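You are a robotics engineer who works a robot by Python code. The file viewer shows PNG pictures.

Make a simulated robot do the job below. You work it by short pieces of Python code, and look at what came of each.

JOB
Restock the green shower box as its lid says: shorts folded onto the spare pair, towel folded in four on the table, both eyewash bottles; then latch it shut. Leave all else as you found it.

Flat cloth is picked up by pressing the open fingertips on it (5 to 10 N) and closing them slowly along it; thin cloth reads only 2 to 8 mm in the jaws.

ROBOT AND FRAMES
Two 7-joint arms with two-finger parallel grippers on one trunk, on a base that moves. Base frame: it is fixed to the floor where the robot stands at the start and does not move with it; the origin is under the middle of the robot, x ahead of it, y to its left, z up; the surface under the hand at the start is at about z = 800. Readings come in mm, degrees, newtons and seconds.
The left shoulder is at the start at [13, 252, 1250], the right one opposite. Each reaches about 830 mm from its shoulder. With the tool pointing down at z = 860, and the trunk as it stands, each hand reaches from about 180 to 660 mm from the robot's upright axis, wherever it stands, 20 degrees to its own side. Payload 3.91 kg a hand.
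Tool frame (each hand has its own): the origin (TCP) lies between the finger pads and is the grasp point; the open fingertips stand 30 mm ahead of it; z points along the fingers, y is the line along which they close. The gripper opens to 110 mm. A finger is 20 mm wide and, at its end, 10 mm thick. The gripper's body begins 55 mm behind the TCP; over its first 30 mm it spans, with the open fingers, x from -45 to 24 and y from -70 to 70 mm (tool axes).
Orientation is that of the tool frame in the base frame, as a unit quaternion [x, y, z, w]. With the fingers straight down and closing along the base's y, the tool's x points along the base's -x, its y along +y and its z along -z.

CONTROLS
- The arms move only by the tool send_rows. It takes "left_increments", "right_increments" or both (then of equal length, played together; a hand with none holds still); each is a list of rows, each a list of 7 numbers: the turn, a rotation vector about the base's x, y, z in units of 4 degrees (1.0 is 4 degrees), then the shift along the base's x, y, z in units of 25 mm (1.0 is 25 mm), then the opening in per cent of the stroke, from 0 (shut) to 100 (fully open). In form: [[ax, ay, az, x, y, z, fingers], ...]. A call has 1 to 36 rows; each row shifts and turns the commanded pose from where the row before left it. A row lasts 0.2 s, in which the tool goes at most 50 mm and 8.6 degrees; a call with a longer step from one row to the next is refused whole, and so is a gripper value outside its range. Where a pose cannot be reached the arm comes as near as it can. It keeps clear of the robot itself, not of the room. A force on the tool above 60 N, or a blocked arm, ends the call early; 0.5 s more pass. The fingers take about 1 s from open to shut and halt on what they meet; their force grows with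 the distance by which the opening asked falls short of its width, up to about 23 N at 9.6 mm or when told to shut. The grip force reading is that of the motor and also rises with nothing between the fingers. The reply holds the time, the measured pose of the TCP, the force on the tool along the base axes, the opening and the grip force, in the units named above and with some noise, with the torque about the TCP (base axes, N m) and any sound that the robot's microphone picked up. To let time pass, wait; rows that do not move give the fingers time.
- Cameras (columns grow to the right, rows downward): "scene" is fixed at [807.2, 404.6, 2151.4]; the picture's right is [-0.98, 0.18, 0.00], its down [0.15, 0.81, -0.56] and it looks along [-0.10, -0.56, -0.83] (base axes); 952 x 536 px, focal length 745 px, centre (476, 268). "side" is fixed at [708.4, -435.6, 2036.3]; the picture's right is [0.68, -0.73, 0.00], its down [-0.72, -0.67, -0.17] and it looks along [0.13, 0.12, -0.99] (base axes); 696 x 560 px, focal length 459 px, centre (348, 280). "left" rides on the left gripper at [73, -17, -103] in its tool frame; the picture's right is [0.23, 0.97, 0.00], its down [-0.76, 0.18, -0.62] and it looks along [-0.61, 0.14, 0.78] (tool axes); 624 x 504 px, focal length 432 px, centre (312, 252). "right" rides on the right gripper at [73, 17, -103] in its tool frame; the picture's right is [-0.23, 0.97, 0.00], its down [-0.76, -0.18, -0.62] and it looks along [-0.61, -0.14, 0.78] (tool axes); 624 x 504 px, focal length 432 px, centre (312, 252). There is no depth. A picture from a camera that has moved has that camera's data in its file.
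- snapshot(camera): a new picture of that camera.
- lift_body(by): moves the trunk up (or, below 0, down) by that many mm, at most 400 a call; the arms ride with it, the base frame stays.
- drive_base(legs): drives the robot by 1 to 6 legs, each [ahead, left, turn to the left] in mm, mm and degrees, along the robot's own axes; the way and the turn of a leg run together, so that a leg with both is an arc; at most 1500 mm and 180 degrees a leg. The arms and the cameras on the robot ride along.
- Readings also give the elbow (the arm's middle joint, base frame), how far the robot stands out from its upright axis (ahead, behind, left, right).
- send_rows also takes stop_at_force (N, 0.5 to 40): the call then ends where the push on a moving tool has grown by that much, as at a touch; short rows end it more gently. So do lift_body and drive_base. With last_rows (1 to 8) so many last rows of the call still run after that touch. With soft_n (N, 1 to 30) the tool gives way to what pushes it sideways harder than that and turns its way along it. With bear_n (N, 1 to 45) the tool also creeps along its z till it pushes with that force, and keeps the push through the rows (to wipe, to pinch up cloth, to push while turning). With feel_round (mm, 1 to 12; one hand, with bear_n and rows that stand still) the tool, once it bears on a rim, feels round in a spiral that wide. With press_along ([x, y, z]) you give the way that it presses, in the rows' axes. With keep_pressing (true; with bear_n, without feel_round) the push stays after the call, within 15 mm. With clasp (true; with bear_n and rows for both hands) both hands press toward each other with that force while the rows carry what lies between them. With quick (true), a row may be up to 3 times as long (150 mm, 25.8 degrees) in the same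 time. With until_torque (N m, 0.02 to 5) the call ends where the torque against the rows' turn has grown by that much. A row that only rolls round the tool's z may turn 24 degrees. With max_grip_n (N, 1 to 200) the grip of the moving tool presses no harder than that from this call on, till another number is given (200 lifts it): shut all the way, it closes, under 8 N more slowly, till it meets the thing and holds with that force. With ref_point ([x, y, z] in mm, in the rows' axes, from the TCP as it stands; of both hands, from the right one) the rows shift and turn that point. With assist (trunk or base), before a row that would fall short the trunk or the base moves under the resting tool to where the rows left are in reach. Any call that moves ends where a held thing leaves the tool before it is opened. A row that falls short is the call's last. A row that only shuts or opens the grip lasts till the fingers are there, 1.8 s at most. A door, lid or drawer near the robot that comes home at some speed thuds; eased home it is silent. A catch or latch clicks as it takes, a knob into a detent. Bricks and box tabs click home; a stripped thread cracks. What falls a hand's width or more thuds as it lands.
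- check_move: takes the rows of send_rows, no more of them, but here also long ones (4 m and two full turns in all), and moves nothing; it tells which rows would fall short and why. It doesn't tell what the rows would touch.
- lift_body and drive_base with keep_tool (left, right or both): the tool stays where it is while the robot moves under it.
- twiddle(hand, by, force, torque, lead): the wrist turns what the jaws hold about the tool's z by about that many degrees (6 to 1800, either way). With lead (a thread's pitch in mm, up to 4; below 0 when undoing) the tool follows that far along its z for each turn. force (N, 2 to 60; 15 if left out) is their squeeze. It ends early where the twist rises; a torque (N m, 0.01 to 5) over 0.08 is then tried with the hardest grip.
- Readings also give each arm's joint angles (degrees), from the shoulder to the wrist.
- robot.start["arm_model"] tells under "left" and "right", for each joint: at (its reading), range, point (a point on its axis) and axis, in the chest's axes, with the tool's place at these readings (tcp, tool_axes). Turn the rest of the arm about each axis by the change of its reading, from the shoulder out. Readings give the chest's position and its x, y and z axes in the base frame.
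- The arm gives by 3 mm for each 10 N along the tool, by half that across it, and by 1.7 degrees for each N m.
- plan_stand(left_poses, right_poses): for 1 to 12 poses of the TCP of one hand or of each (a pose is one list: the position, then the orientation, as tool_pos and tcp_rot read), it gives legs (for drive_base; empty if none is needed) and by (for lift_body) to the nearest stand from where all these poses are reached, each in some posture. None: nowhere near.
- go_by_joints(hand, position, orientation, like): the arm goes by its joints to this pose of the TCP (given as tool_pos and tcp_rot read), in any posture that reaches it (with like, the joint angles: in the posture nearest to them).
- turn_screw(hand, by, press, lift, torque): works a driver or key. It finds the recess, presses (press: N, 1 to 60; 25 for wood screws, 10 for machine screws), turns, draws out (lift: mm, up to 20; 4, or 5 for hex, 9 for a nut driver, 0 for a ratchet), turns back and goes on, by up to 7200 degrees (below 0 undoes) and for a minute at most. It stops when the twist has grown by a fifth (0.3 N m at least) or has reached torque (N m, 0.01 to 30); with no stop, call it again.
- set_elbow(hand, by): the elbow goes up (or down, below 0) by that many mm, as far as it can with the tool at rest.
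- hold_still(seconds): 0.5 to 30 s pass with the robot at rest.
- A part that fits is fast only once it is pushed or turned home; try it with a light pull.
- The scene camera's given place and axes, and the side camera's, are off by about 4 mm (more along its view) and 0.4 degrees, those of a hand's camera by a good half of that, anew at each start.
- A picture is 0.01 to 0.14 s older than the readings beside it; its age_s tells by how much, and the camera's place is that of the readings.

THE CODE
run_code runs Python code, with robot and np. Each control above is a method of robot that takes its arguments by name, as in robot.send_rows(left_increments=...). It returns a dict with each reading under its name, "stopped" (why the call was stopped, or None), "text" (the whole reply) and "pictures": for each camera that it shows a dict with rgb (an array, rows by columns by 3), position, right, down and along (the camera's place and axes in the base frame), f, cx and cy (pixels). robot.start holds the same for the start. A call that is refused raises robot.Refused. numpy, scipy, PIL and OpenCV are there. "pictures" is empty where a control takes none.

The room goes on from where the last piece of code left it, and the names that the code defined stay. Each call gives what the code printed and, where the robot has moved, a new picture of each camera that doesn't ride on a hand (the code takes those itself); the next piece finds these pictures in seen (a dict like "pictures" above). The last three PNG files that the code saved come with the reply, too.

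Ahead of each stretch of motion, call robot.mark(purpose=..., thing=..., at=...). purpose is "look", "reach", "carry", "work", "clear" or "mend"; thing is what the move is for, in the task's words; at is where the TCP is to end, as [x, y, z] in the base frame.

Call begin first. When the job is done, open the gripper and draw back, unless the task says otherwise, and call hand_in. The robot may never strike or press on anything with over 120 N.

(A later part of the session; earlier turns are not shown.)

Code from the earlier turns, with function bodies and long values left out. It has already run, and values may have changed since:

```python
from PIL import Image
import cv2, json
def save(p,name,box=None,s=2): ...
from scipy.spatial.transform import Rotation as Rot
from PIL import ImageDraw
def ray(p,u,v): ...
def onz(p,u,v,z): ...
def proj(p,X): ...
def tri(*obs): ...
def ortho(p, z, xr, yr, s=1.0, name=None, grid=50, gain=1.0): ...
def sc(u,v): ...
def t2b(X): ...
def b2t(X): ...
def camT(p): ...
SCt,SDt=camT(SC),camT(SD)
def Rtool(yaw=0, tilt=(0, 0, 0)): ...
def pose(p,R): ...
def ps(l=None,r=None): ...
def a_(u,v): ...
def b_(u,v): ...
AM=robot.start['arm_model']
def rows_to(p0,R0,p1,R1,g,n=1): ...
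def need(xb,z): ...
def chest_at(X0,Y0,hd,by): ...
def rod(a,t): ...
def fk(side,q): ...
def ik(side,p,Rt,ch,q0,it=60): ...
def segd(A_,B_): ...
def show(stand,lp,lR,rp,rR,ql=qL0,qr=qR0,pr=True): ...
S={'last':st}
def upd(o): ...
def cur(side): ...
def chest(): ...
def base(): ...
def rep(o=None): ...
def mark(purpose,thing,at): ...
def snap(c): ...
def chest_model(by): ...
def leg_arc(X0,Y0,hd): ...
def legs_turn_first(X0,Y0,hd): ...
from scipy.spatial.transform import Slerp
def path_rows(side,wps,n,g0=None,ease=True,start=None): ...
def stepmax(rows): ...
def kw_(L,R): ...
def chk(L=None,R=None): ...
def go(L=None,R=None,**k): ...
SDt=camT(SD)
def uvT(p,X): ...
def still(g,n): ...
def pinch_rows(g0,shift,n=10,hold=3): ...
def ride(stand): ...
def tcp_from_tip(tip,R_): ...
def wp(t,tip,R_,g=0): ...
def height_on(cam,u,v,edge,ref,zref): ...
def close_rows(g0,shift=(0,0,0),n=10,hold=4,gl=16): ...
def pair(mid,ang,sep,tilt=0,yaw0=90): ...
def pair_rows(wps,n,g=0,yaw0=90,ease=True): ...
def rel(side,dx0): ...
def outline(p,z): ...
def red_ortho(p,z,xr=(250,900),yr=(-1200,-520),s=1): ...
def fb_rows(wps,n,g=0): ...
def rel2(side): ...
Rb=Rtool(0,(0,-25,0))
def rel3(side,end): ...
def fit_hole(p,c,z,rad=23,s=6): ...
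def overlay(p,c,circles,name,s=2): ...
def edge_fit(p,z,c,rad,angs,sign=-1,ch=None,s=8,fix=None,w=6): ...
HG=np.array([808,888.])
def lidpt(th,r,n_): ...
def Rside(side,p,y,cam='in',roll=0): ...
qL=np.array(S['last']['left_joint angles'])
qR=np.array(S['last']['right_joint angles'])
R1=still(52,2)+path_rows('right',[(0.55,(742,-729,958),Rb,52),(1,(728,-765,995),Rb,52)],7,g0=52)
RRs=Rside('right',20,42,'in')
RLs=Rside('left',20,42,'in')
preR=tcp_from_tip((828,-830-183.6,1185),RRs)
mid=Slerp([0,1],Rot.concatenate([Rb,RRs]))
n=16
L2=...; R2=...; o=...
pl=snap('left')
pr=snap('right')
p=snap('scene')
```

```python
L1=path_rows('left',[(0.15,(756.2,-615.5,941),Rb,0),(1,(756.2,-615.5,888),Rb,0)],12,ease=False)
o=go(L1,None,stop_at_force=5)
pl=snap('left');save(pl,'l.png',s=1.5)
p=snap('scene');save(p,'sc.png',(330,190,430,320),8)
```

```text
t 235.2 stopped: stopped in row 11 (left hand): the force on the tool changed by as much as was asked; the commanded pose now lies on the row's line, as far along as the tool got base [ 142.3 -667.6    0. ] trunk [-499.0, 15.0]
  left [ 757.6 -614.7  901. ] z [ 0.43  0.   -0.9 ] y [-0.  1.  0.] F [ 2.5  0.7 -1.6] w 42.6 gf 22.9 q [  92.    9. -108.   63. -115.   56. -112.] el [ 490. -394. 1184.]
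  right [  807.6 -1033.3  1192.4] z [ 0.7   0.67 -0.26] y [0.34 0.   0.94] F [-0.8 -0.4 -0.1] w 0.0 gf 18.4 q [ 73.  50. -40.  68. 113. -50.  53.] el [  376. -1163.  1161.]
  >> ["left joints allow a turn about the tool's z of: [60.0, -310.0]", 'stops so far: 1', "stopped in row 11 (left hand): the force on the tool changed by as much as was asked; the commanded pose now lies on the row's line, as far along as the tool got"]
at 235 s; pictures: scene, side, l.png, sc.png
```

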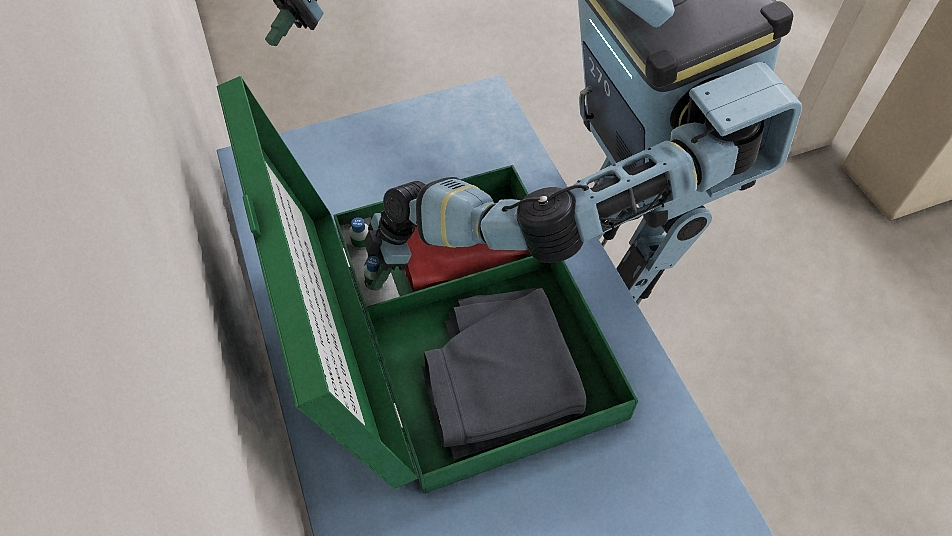

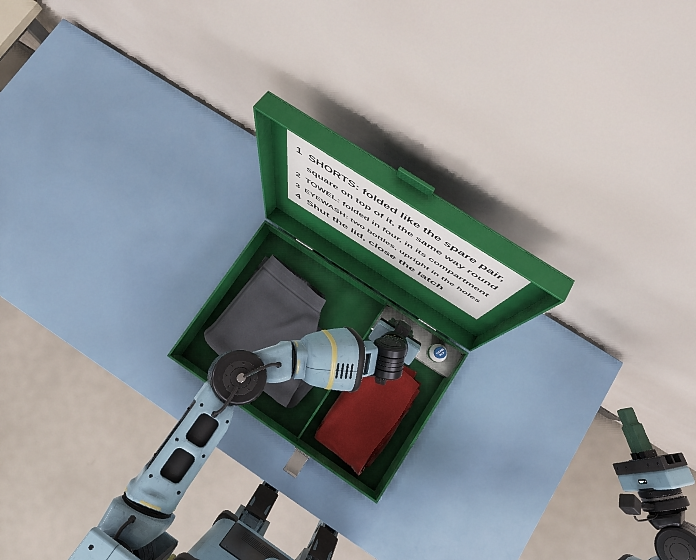

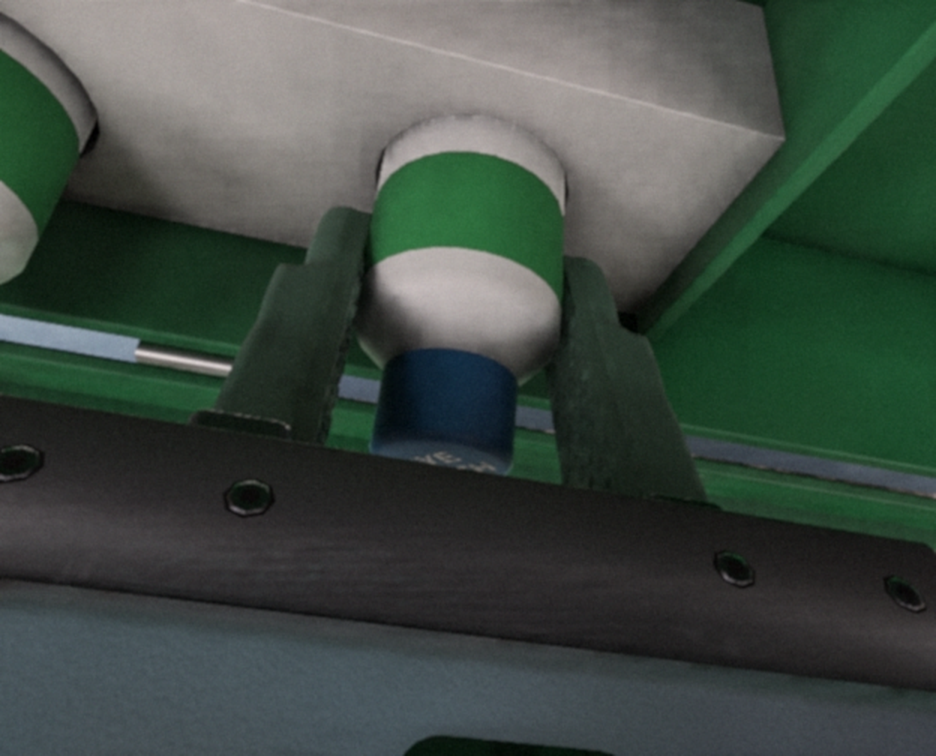

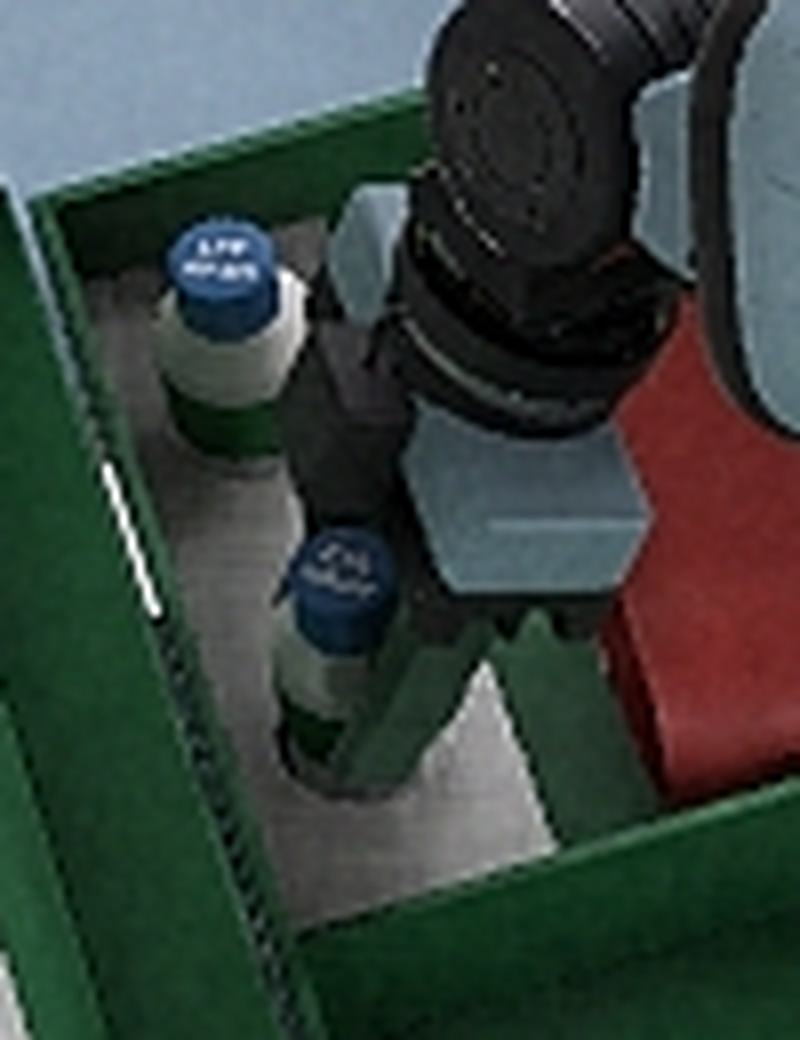

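```python
preL=tcp_from_tip((828,-138-183.6,1185),RLs)
midL=Slerp([0,1],Rot.concatenate([Rb,RLs]))
mark('clear','second eyewash bottle',preL)
L1=still(52,2)+path_rows('left',[(0.22,(742,-613,960),Rb,52),(0.62,(735,-450,1085),midL(0.45),25),(1,preL,RLs,0)],22,g0=52)
if chk(L1,None) and stepmax(L1)[1]<8.5:
    o=go(L1,None)
    p=snap('scene');save(p,'sc.png',(330,190,430,320),8)
    p=snap('side');save(p,'sd.png',(150,200,500,520),3.5)
```

```text
[(np.float64(35.5), np.float64(7.0))] every row is in reach
t 240.7 stopped: None base [ 142.3 -667.6    0. ] trunk [-499.0, 15.0]
  left [ 805.4 -302.5 1193.7] z [ 0.7  -0.67 -0.26] y [-0.35 -0.   -0.94] F [-0.5  2.6 -0.9] w 0.0 gf 17.9 q [  86.   56.  -65.   68.  -46.   42. -135.] el [ 368. -156. 1205.]
  right [  807.3 -1033.5  1192.6] z [ 0.7   0.67 -0.26] y [0.34 0.   0.94] F [-0.8 -0.4  0. ] w 0.0 gf 18.1 q [ 73.  50. -40.  68. 113. -50.  53.] el [  376. -1163.  1161.]
  >> ["left joints allow a turn about the tool's z of: [40.0, -350.0]", 'stops so far: 1']
at 241 s; pictures: scene, side, sc.png, sd.png
```

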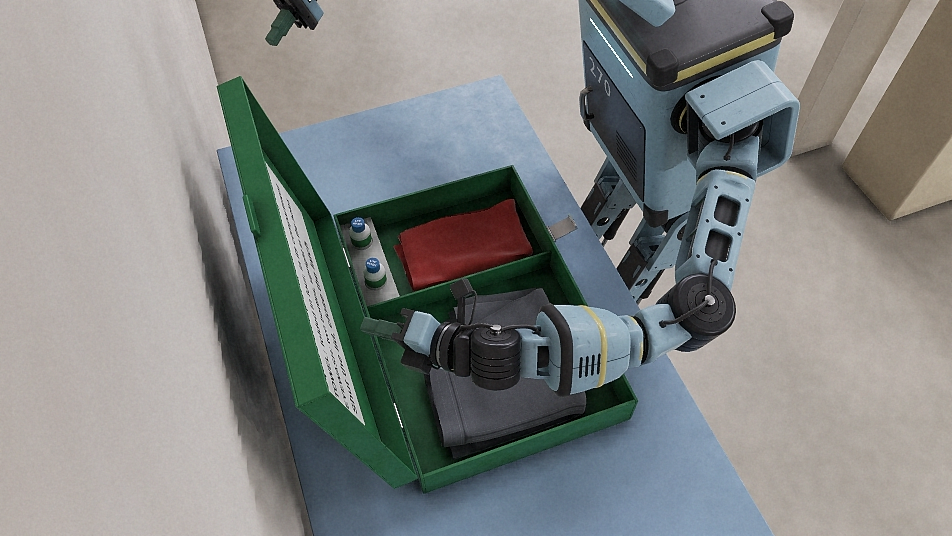

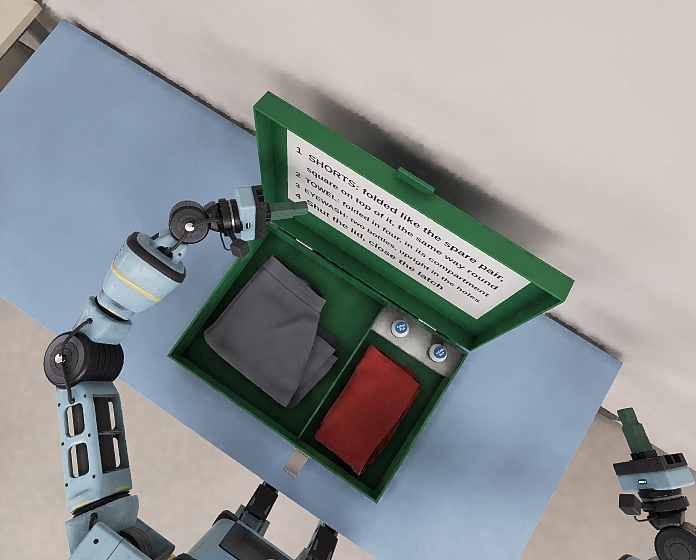

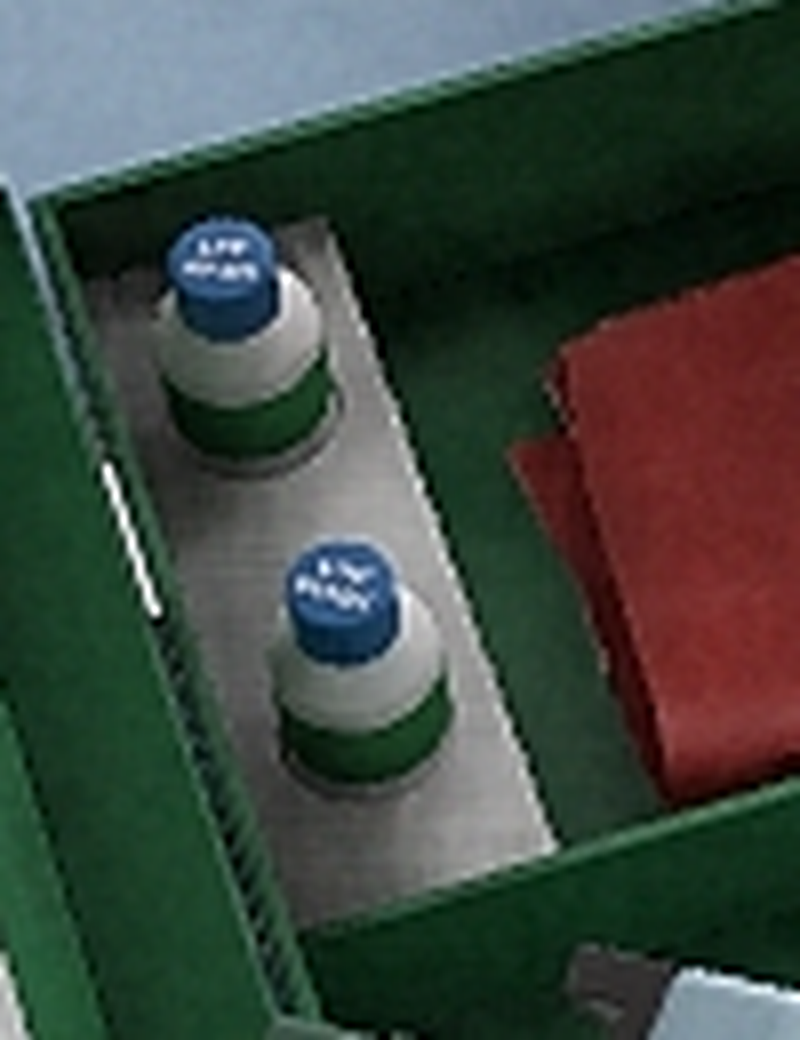

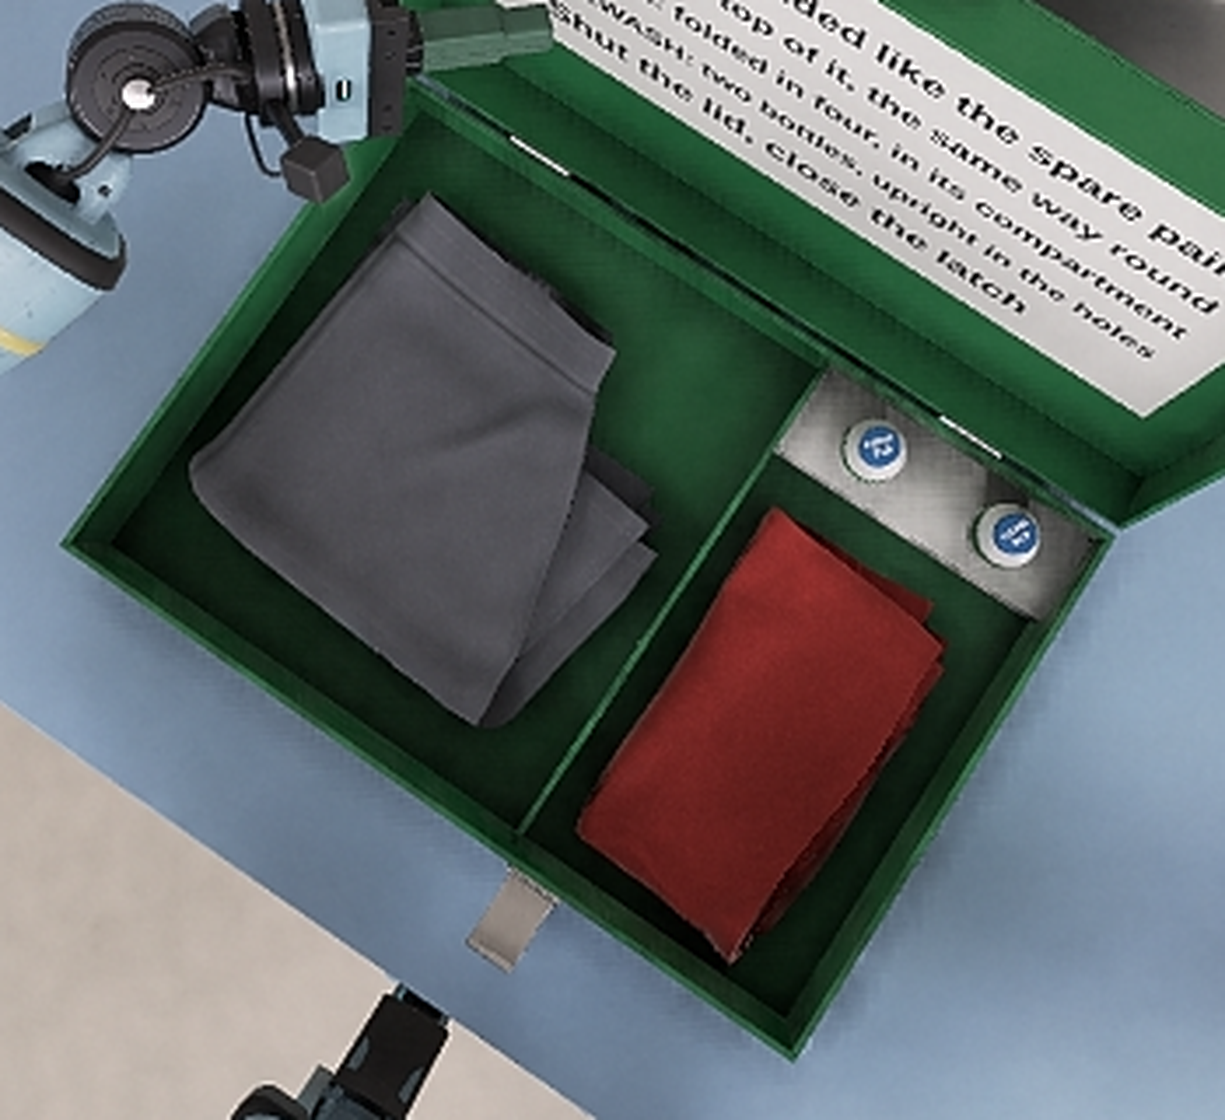

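```python
p=snap('side')
a=ortho(SDt,825,(370,830),(-810,-160),1.5,None,50,1.4);b=ortho(p,835,(370,830),(-810,-160),1.5,None,50,1.4)
im=Image.new('RGB',(a.width,a.height*2));im.paste(a,(0,0));im.paste(b,(0,a.height));im.save('o.png')
pl=snap('left');save(pl,'l.png',s=1.5)
```

```text
at 241 s; pictures: o.png, l.png
```

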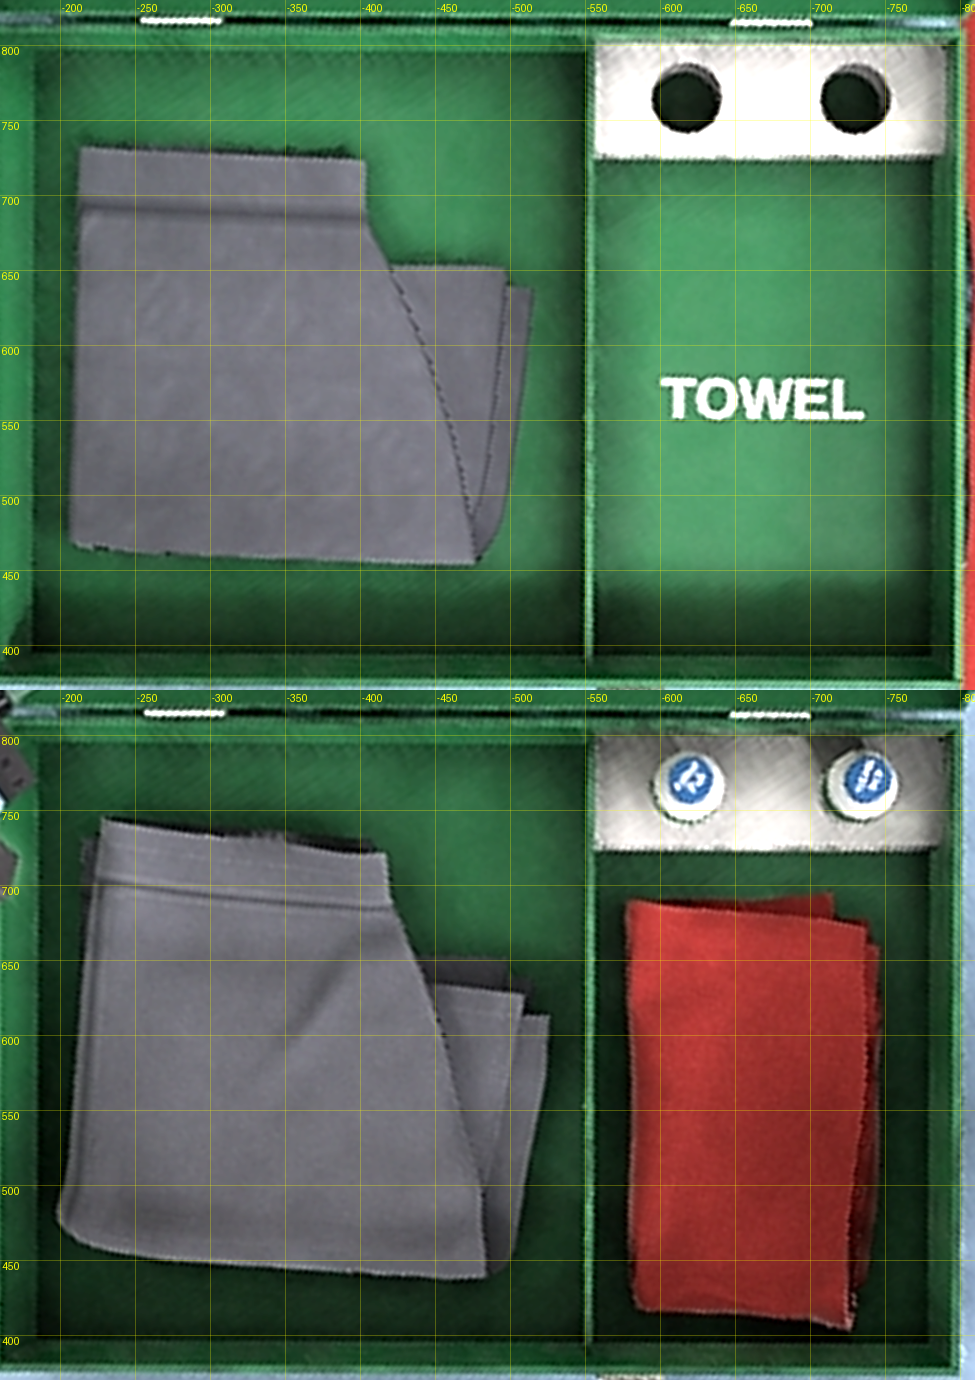

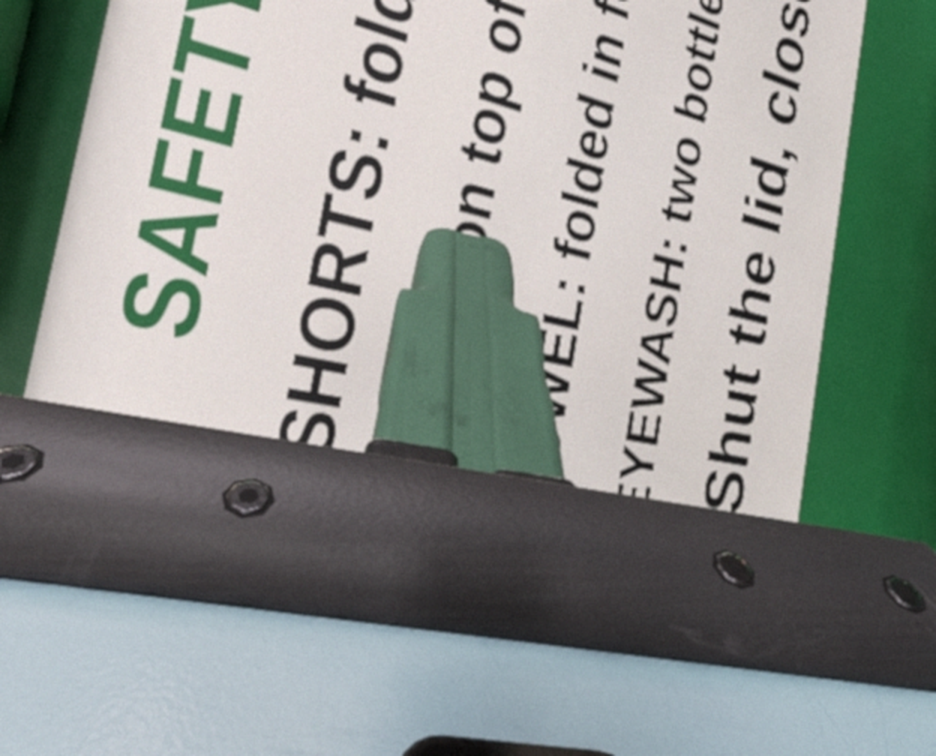

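```python
mark('reach','lid',(878,-150,1212))
o=rep(robot.drive_base(legs=[leg_arc(142,-484,0)]))
pl=snap('left');pr=snap('right');save(pl,'l.png',s=1.5);save(pr,'r.png',s=1.5)
```

```text
t 243.3 stopped: None base [ 142.2 -487.     0. ] trunk [-499.0, 15.0]
  left [ 804.3 -119.9 1193.2] z [ 0.7  -0.67 -0.26] y [-0.35 -0.   -0.94] F [-0.7  2.8 -0.8] w 0.0 gf 18.1 q [  86.   56.  -65.   68.  -46.   42. -135.] el [ 366.   25. 1205.]
  right [ 807.7 -851.2 1192.6] z [ 0.7   0.67 -0.26] y [0.34 0.   0.94] F [-0.7 -0.3  0. ] w 0.0 gf 17.9 q [ 73.  50. -40.  68. 113. -50.  53.] el [ 378. -982. 1161.]
  >> ['stops so far: 1']
at 243 s; pictures: scene, side, l.png, r.png
```

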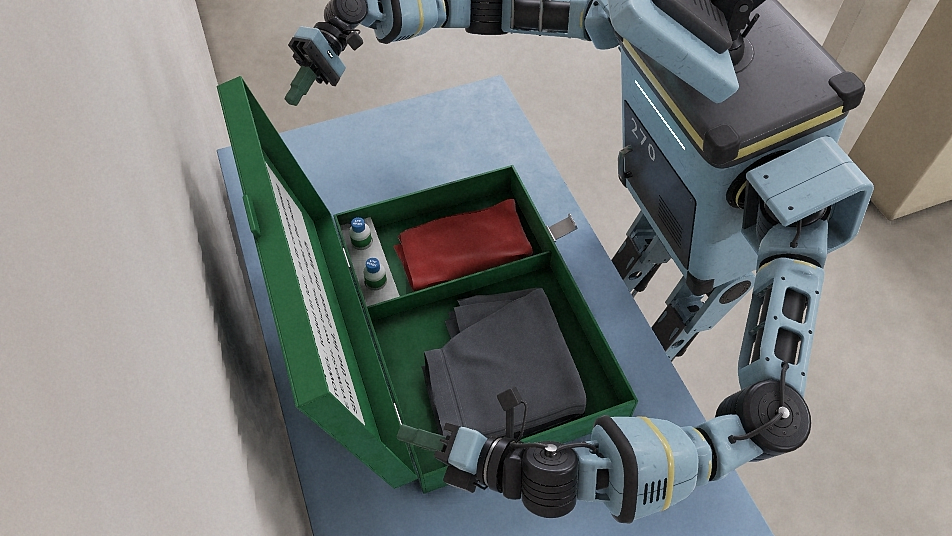

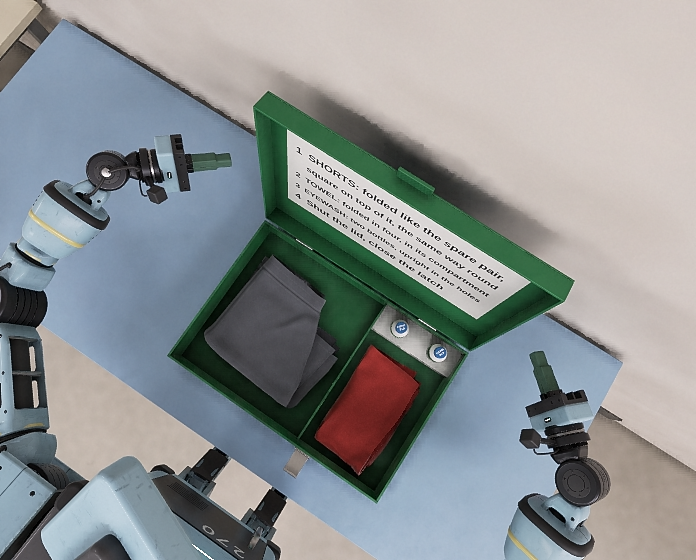

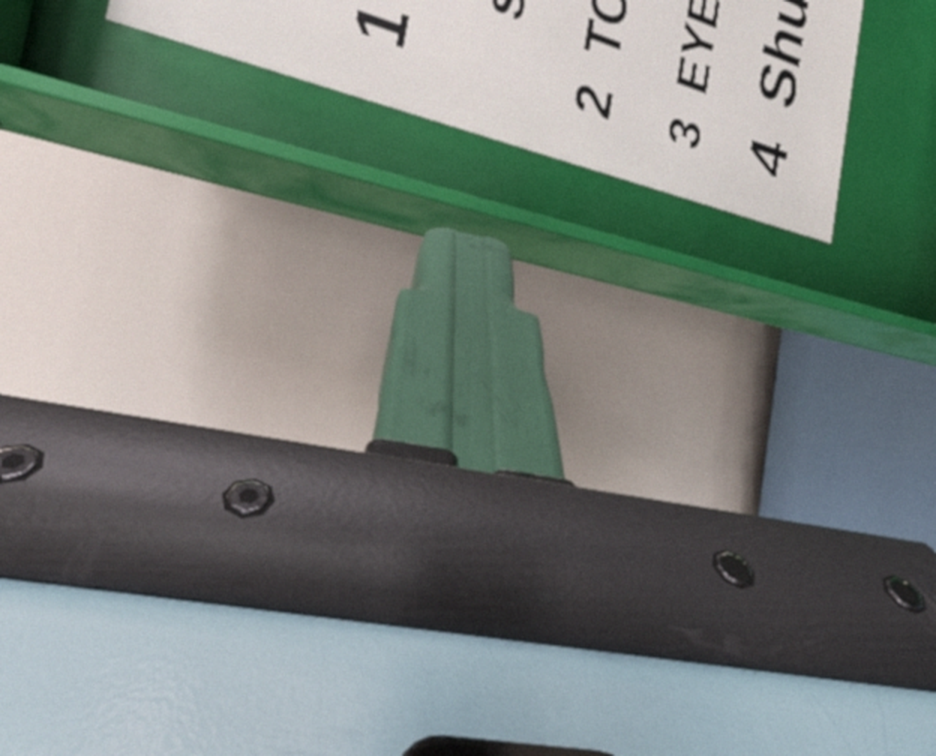

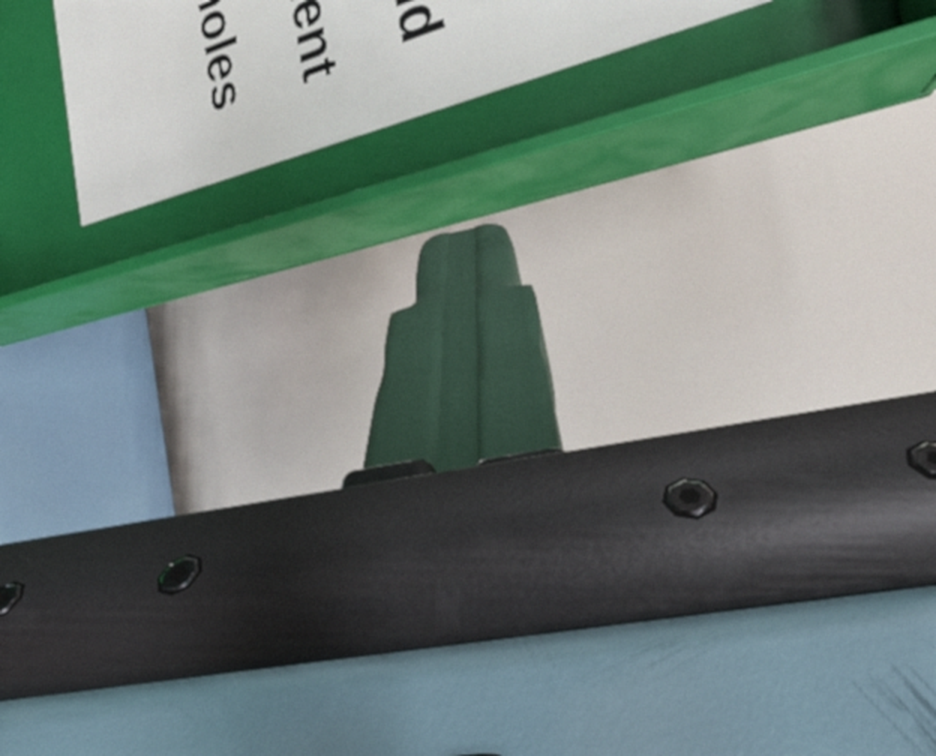

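```python
th0=102.4
def onlid(p,u,v,n_,th=th0):
    o,d=ray(p,u,v);t=np.radians(th);N=np.array([np.sin(t),0,np.cos(t)]);U=np.array([-np.cos(t),0,np.sin(t)]);H=np.array([HG[0],0,HG[1]])
    k=(n_-(o-H)@N)/(d@N);X=o+k*d;return np.array([(X-H)@U,X[1]]).round(1),X.round(1)
def lidortho(p,n_,rr,yr,s,th=th0,gain=1.3):
    rs=np.arange(rr[1],rr[0],-1/s);ys=np.arange(yr[1],yr[0],-1/s);R_,Y=np.meshgrid(rs,ys,indexing='ij');t=np.radians(th)
    P=np.stack([HG[0]-R_*np.cos(t)+n_*np.sin(t),Y,HG[1]+R_*np.sin(t)+n_*np.cos(t)],-1);uv=proj(p,P).astype(np.float32)
    im=Image.fromarray(np.clip(cv2.remap(p['rgb'],uv[...,0]-.5,uv[...,1]-.5,cv2.INTER_CUBIC)*gain,0,255).astype(np.uint8));d=ImageDraw.Draw(im,'RGBA')
    for y in range(int(np.ceil(yr[0]/10))*10,int(yr[1]),10):
        c=(yr[1]-y)*s;d.line([(c,0),(c,im.height)],fill=(255,255,0,70));d.text((c+2,2),str(y),fill=(255,255,0,255))
    for x in range(int(np.ceil(rr[0]/50))*50,int(rr[1]),50):
        r=(rr[1]-x)*s;d.line([(0,r),(im.width,r)],fill=(255,255,0,70));d.text((2,r),str(x),fill=(255,255,0,255))
    return im
W=Image.new('RGB',(1300,1120));i=0
for p,yr in((pl,(-210,-130)),(pr,(-830,-750))):
    for n_ in(0,43):
        W.paste(lidortho(p,n_,(150,430),yr,4),(325*i,0));i+=1
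W.save('o.png')
print(pl['position'],pr['position'])
sc=snap('scene');sd=snap('side')
# corners: rim side left/right, back side left/right, hinge pins
print(tri((SCt,270+352/6,360+190/6),(SDt,220+200/6,70+220/6)),tri((SCt,270+160/6,360+283/6),(SDt,220+290/6,70+124/6)))
print(tri((SCt,270+770/6,360+332/6),(SDt,220+505/6,70+1047/6)))
save(sc,'a.png',(200,60,360,260),6)
```

```text
[ 692.18189797 -105.86066374 1253.7       ] [ 696.61422862 -865.70278184 1251.9       ]
(array([ 898.3, -173.2, 1300.2]), [1.6, 1.6]) (array([ 941.6, -172.1, 1289.6]), [1.1, 1.1])
(array([ 808.2, -295. ,  888.2]), [1.6, 1.6])
at 243 s; pictures: o.png, a.png
```

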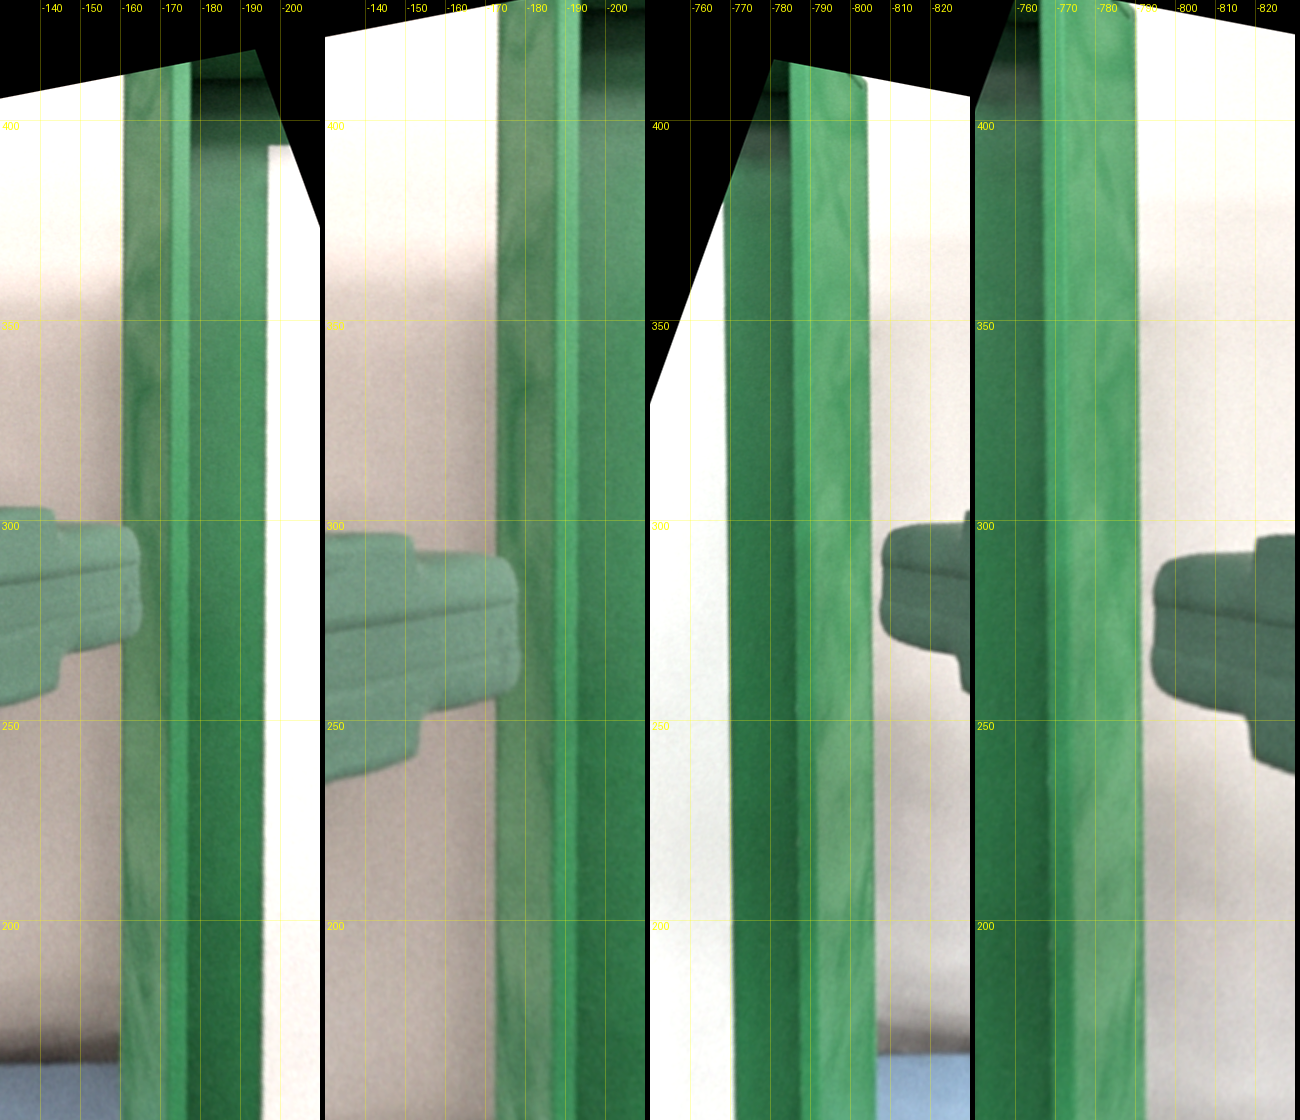

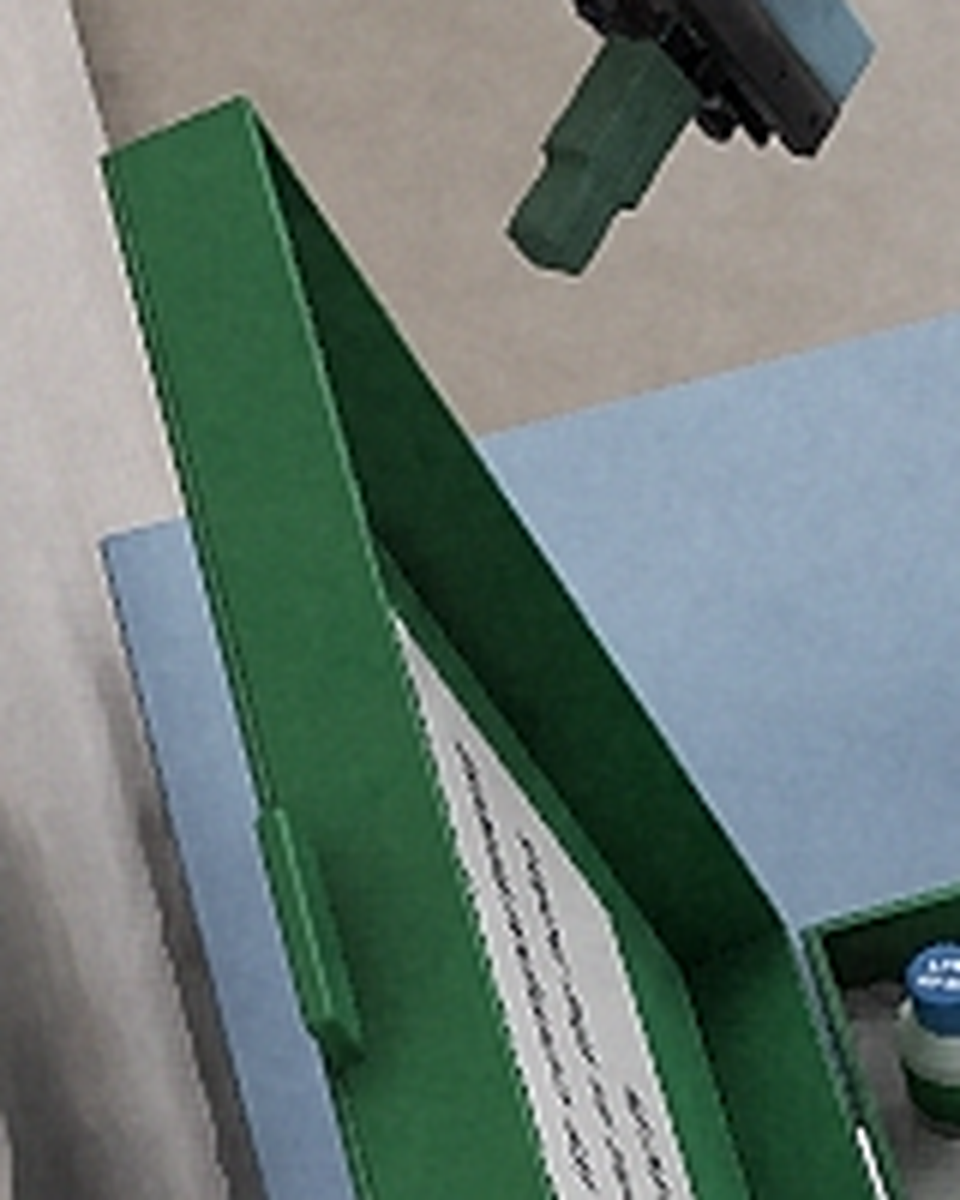

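```python
CT=np.array([9.5,0,29.5])
def tcpC(c,R_): return np.array(c,float)-R_.apply(CT)
def con(side): p,R_=cur(side);return p+R_.apply(CT)
c=lidpt(th0,340,19);print(c,con('left'),con('right'))
mark('reach','lid',tcpC((c[0],-172.8,c[1]),RLs))
L1=path_rows('left',[(0.6,tcpC((c[0]-14,-155,c[1]-5),RLs),RLs,0),(1,tcpC((c[0],-172.8+4,c[1]),RLs),RLs,0)],8)
R1=path_rows('right',[(0.6,tcpC((c[0]-14,-810,c[1]-5),RRs),RRs,0),(1,tcpC((c[0],-790.8-4,c[1]),RRs),RRs,0)],8)
if chk(L1,R1):
    o=go(L1,R1)
    print(con('left'),con('right'))
    pl=snap('left');pr=snap('right');save(pl,'l.png',(160,50,470,330),3.5);save(pr,'r.png',(160,50,470,330),3.5)
    sc=snap('scene');sd=snap('side')
    W=Image.new('RGB',(1400,1400))
    for i,(p,cs) in enumerate(((sc,'left'),(sc,'right'),(sd,'left'),(sd,'right'))):
        u,v=proj(p,con(cs));b=(int(u)-50,int(v)-50,int(u)+50,int(v)+50)
        J=Image.fromarray(p['rgb']).crop(b).resize((700,700),Image.LANCZOS);d=ImageDraw.Draw(J);x,y=(u-b[0])*7,(v-b[1])*7;d.ellipse([x-3,y-3,x+3,y+3],fill=(255,0,0))
        W.paste(J,(700*(i%2),700*(i//2)))
    W.save('o.png')
```

```text
[ 899.56678453 1215.98860342] [ 818.945999   -146.65381525 1187.82698708] [ 822.31375199 -824.41973303 1187.13320216]
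[(np.float64(18.0), np.float64(0.1)), (np.float64(17.5), np.float64(0.1))] every row is in reach
t 245.4 stopped: None base [ 142.2 -486.9    0. ] trunk [-499.0, 15.0]
  left [ 884.7 -142.2 1221.9] z [ 0.7  -0.67 -0.26] y [-0.34  0.   -0.94] F [-0.4  2.7 -0.8] w 0.0 gf 17.9 q [  96.   35.  -64.   33.  -48.   53. -143.] el [ 450.  -67. 1234.]
  right [ 884.7 -821.9 1221.1] z [ 0.7   0.67 -0.26] y [0.34 0.   0.94] F [-0.7 -0.2  0. ] w 0.0 gf 17.6 q [ 89.  32. -41.  37. 109. -57.  43.] el [ 454. -899. 1209.]
  >> ["left joints allow a turn about the tool's z of: [30.0, -330.0]", "right joints allow a turn about the tool's z of: [130.0, -210.0]", 'stops so far: 1']
[ 899.33189422 -168.95756651 1216.54102033] [ 899.30768314 -795.07114457 1215.72342449]
at 245 s; pictures: scene, side, l.png, r.png, o.png
```

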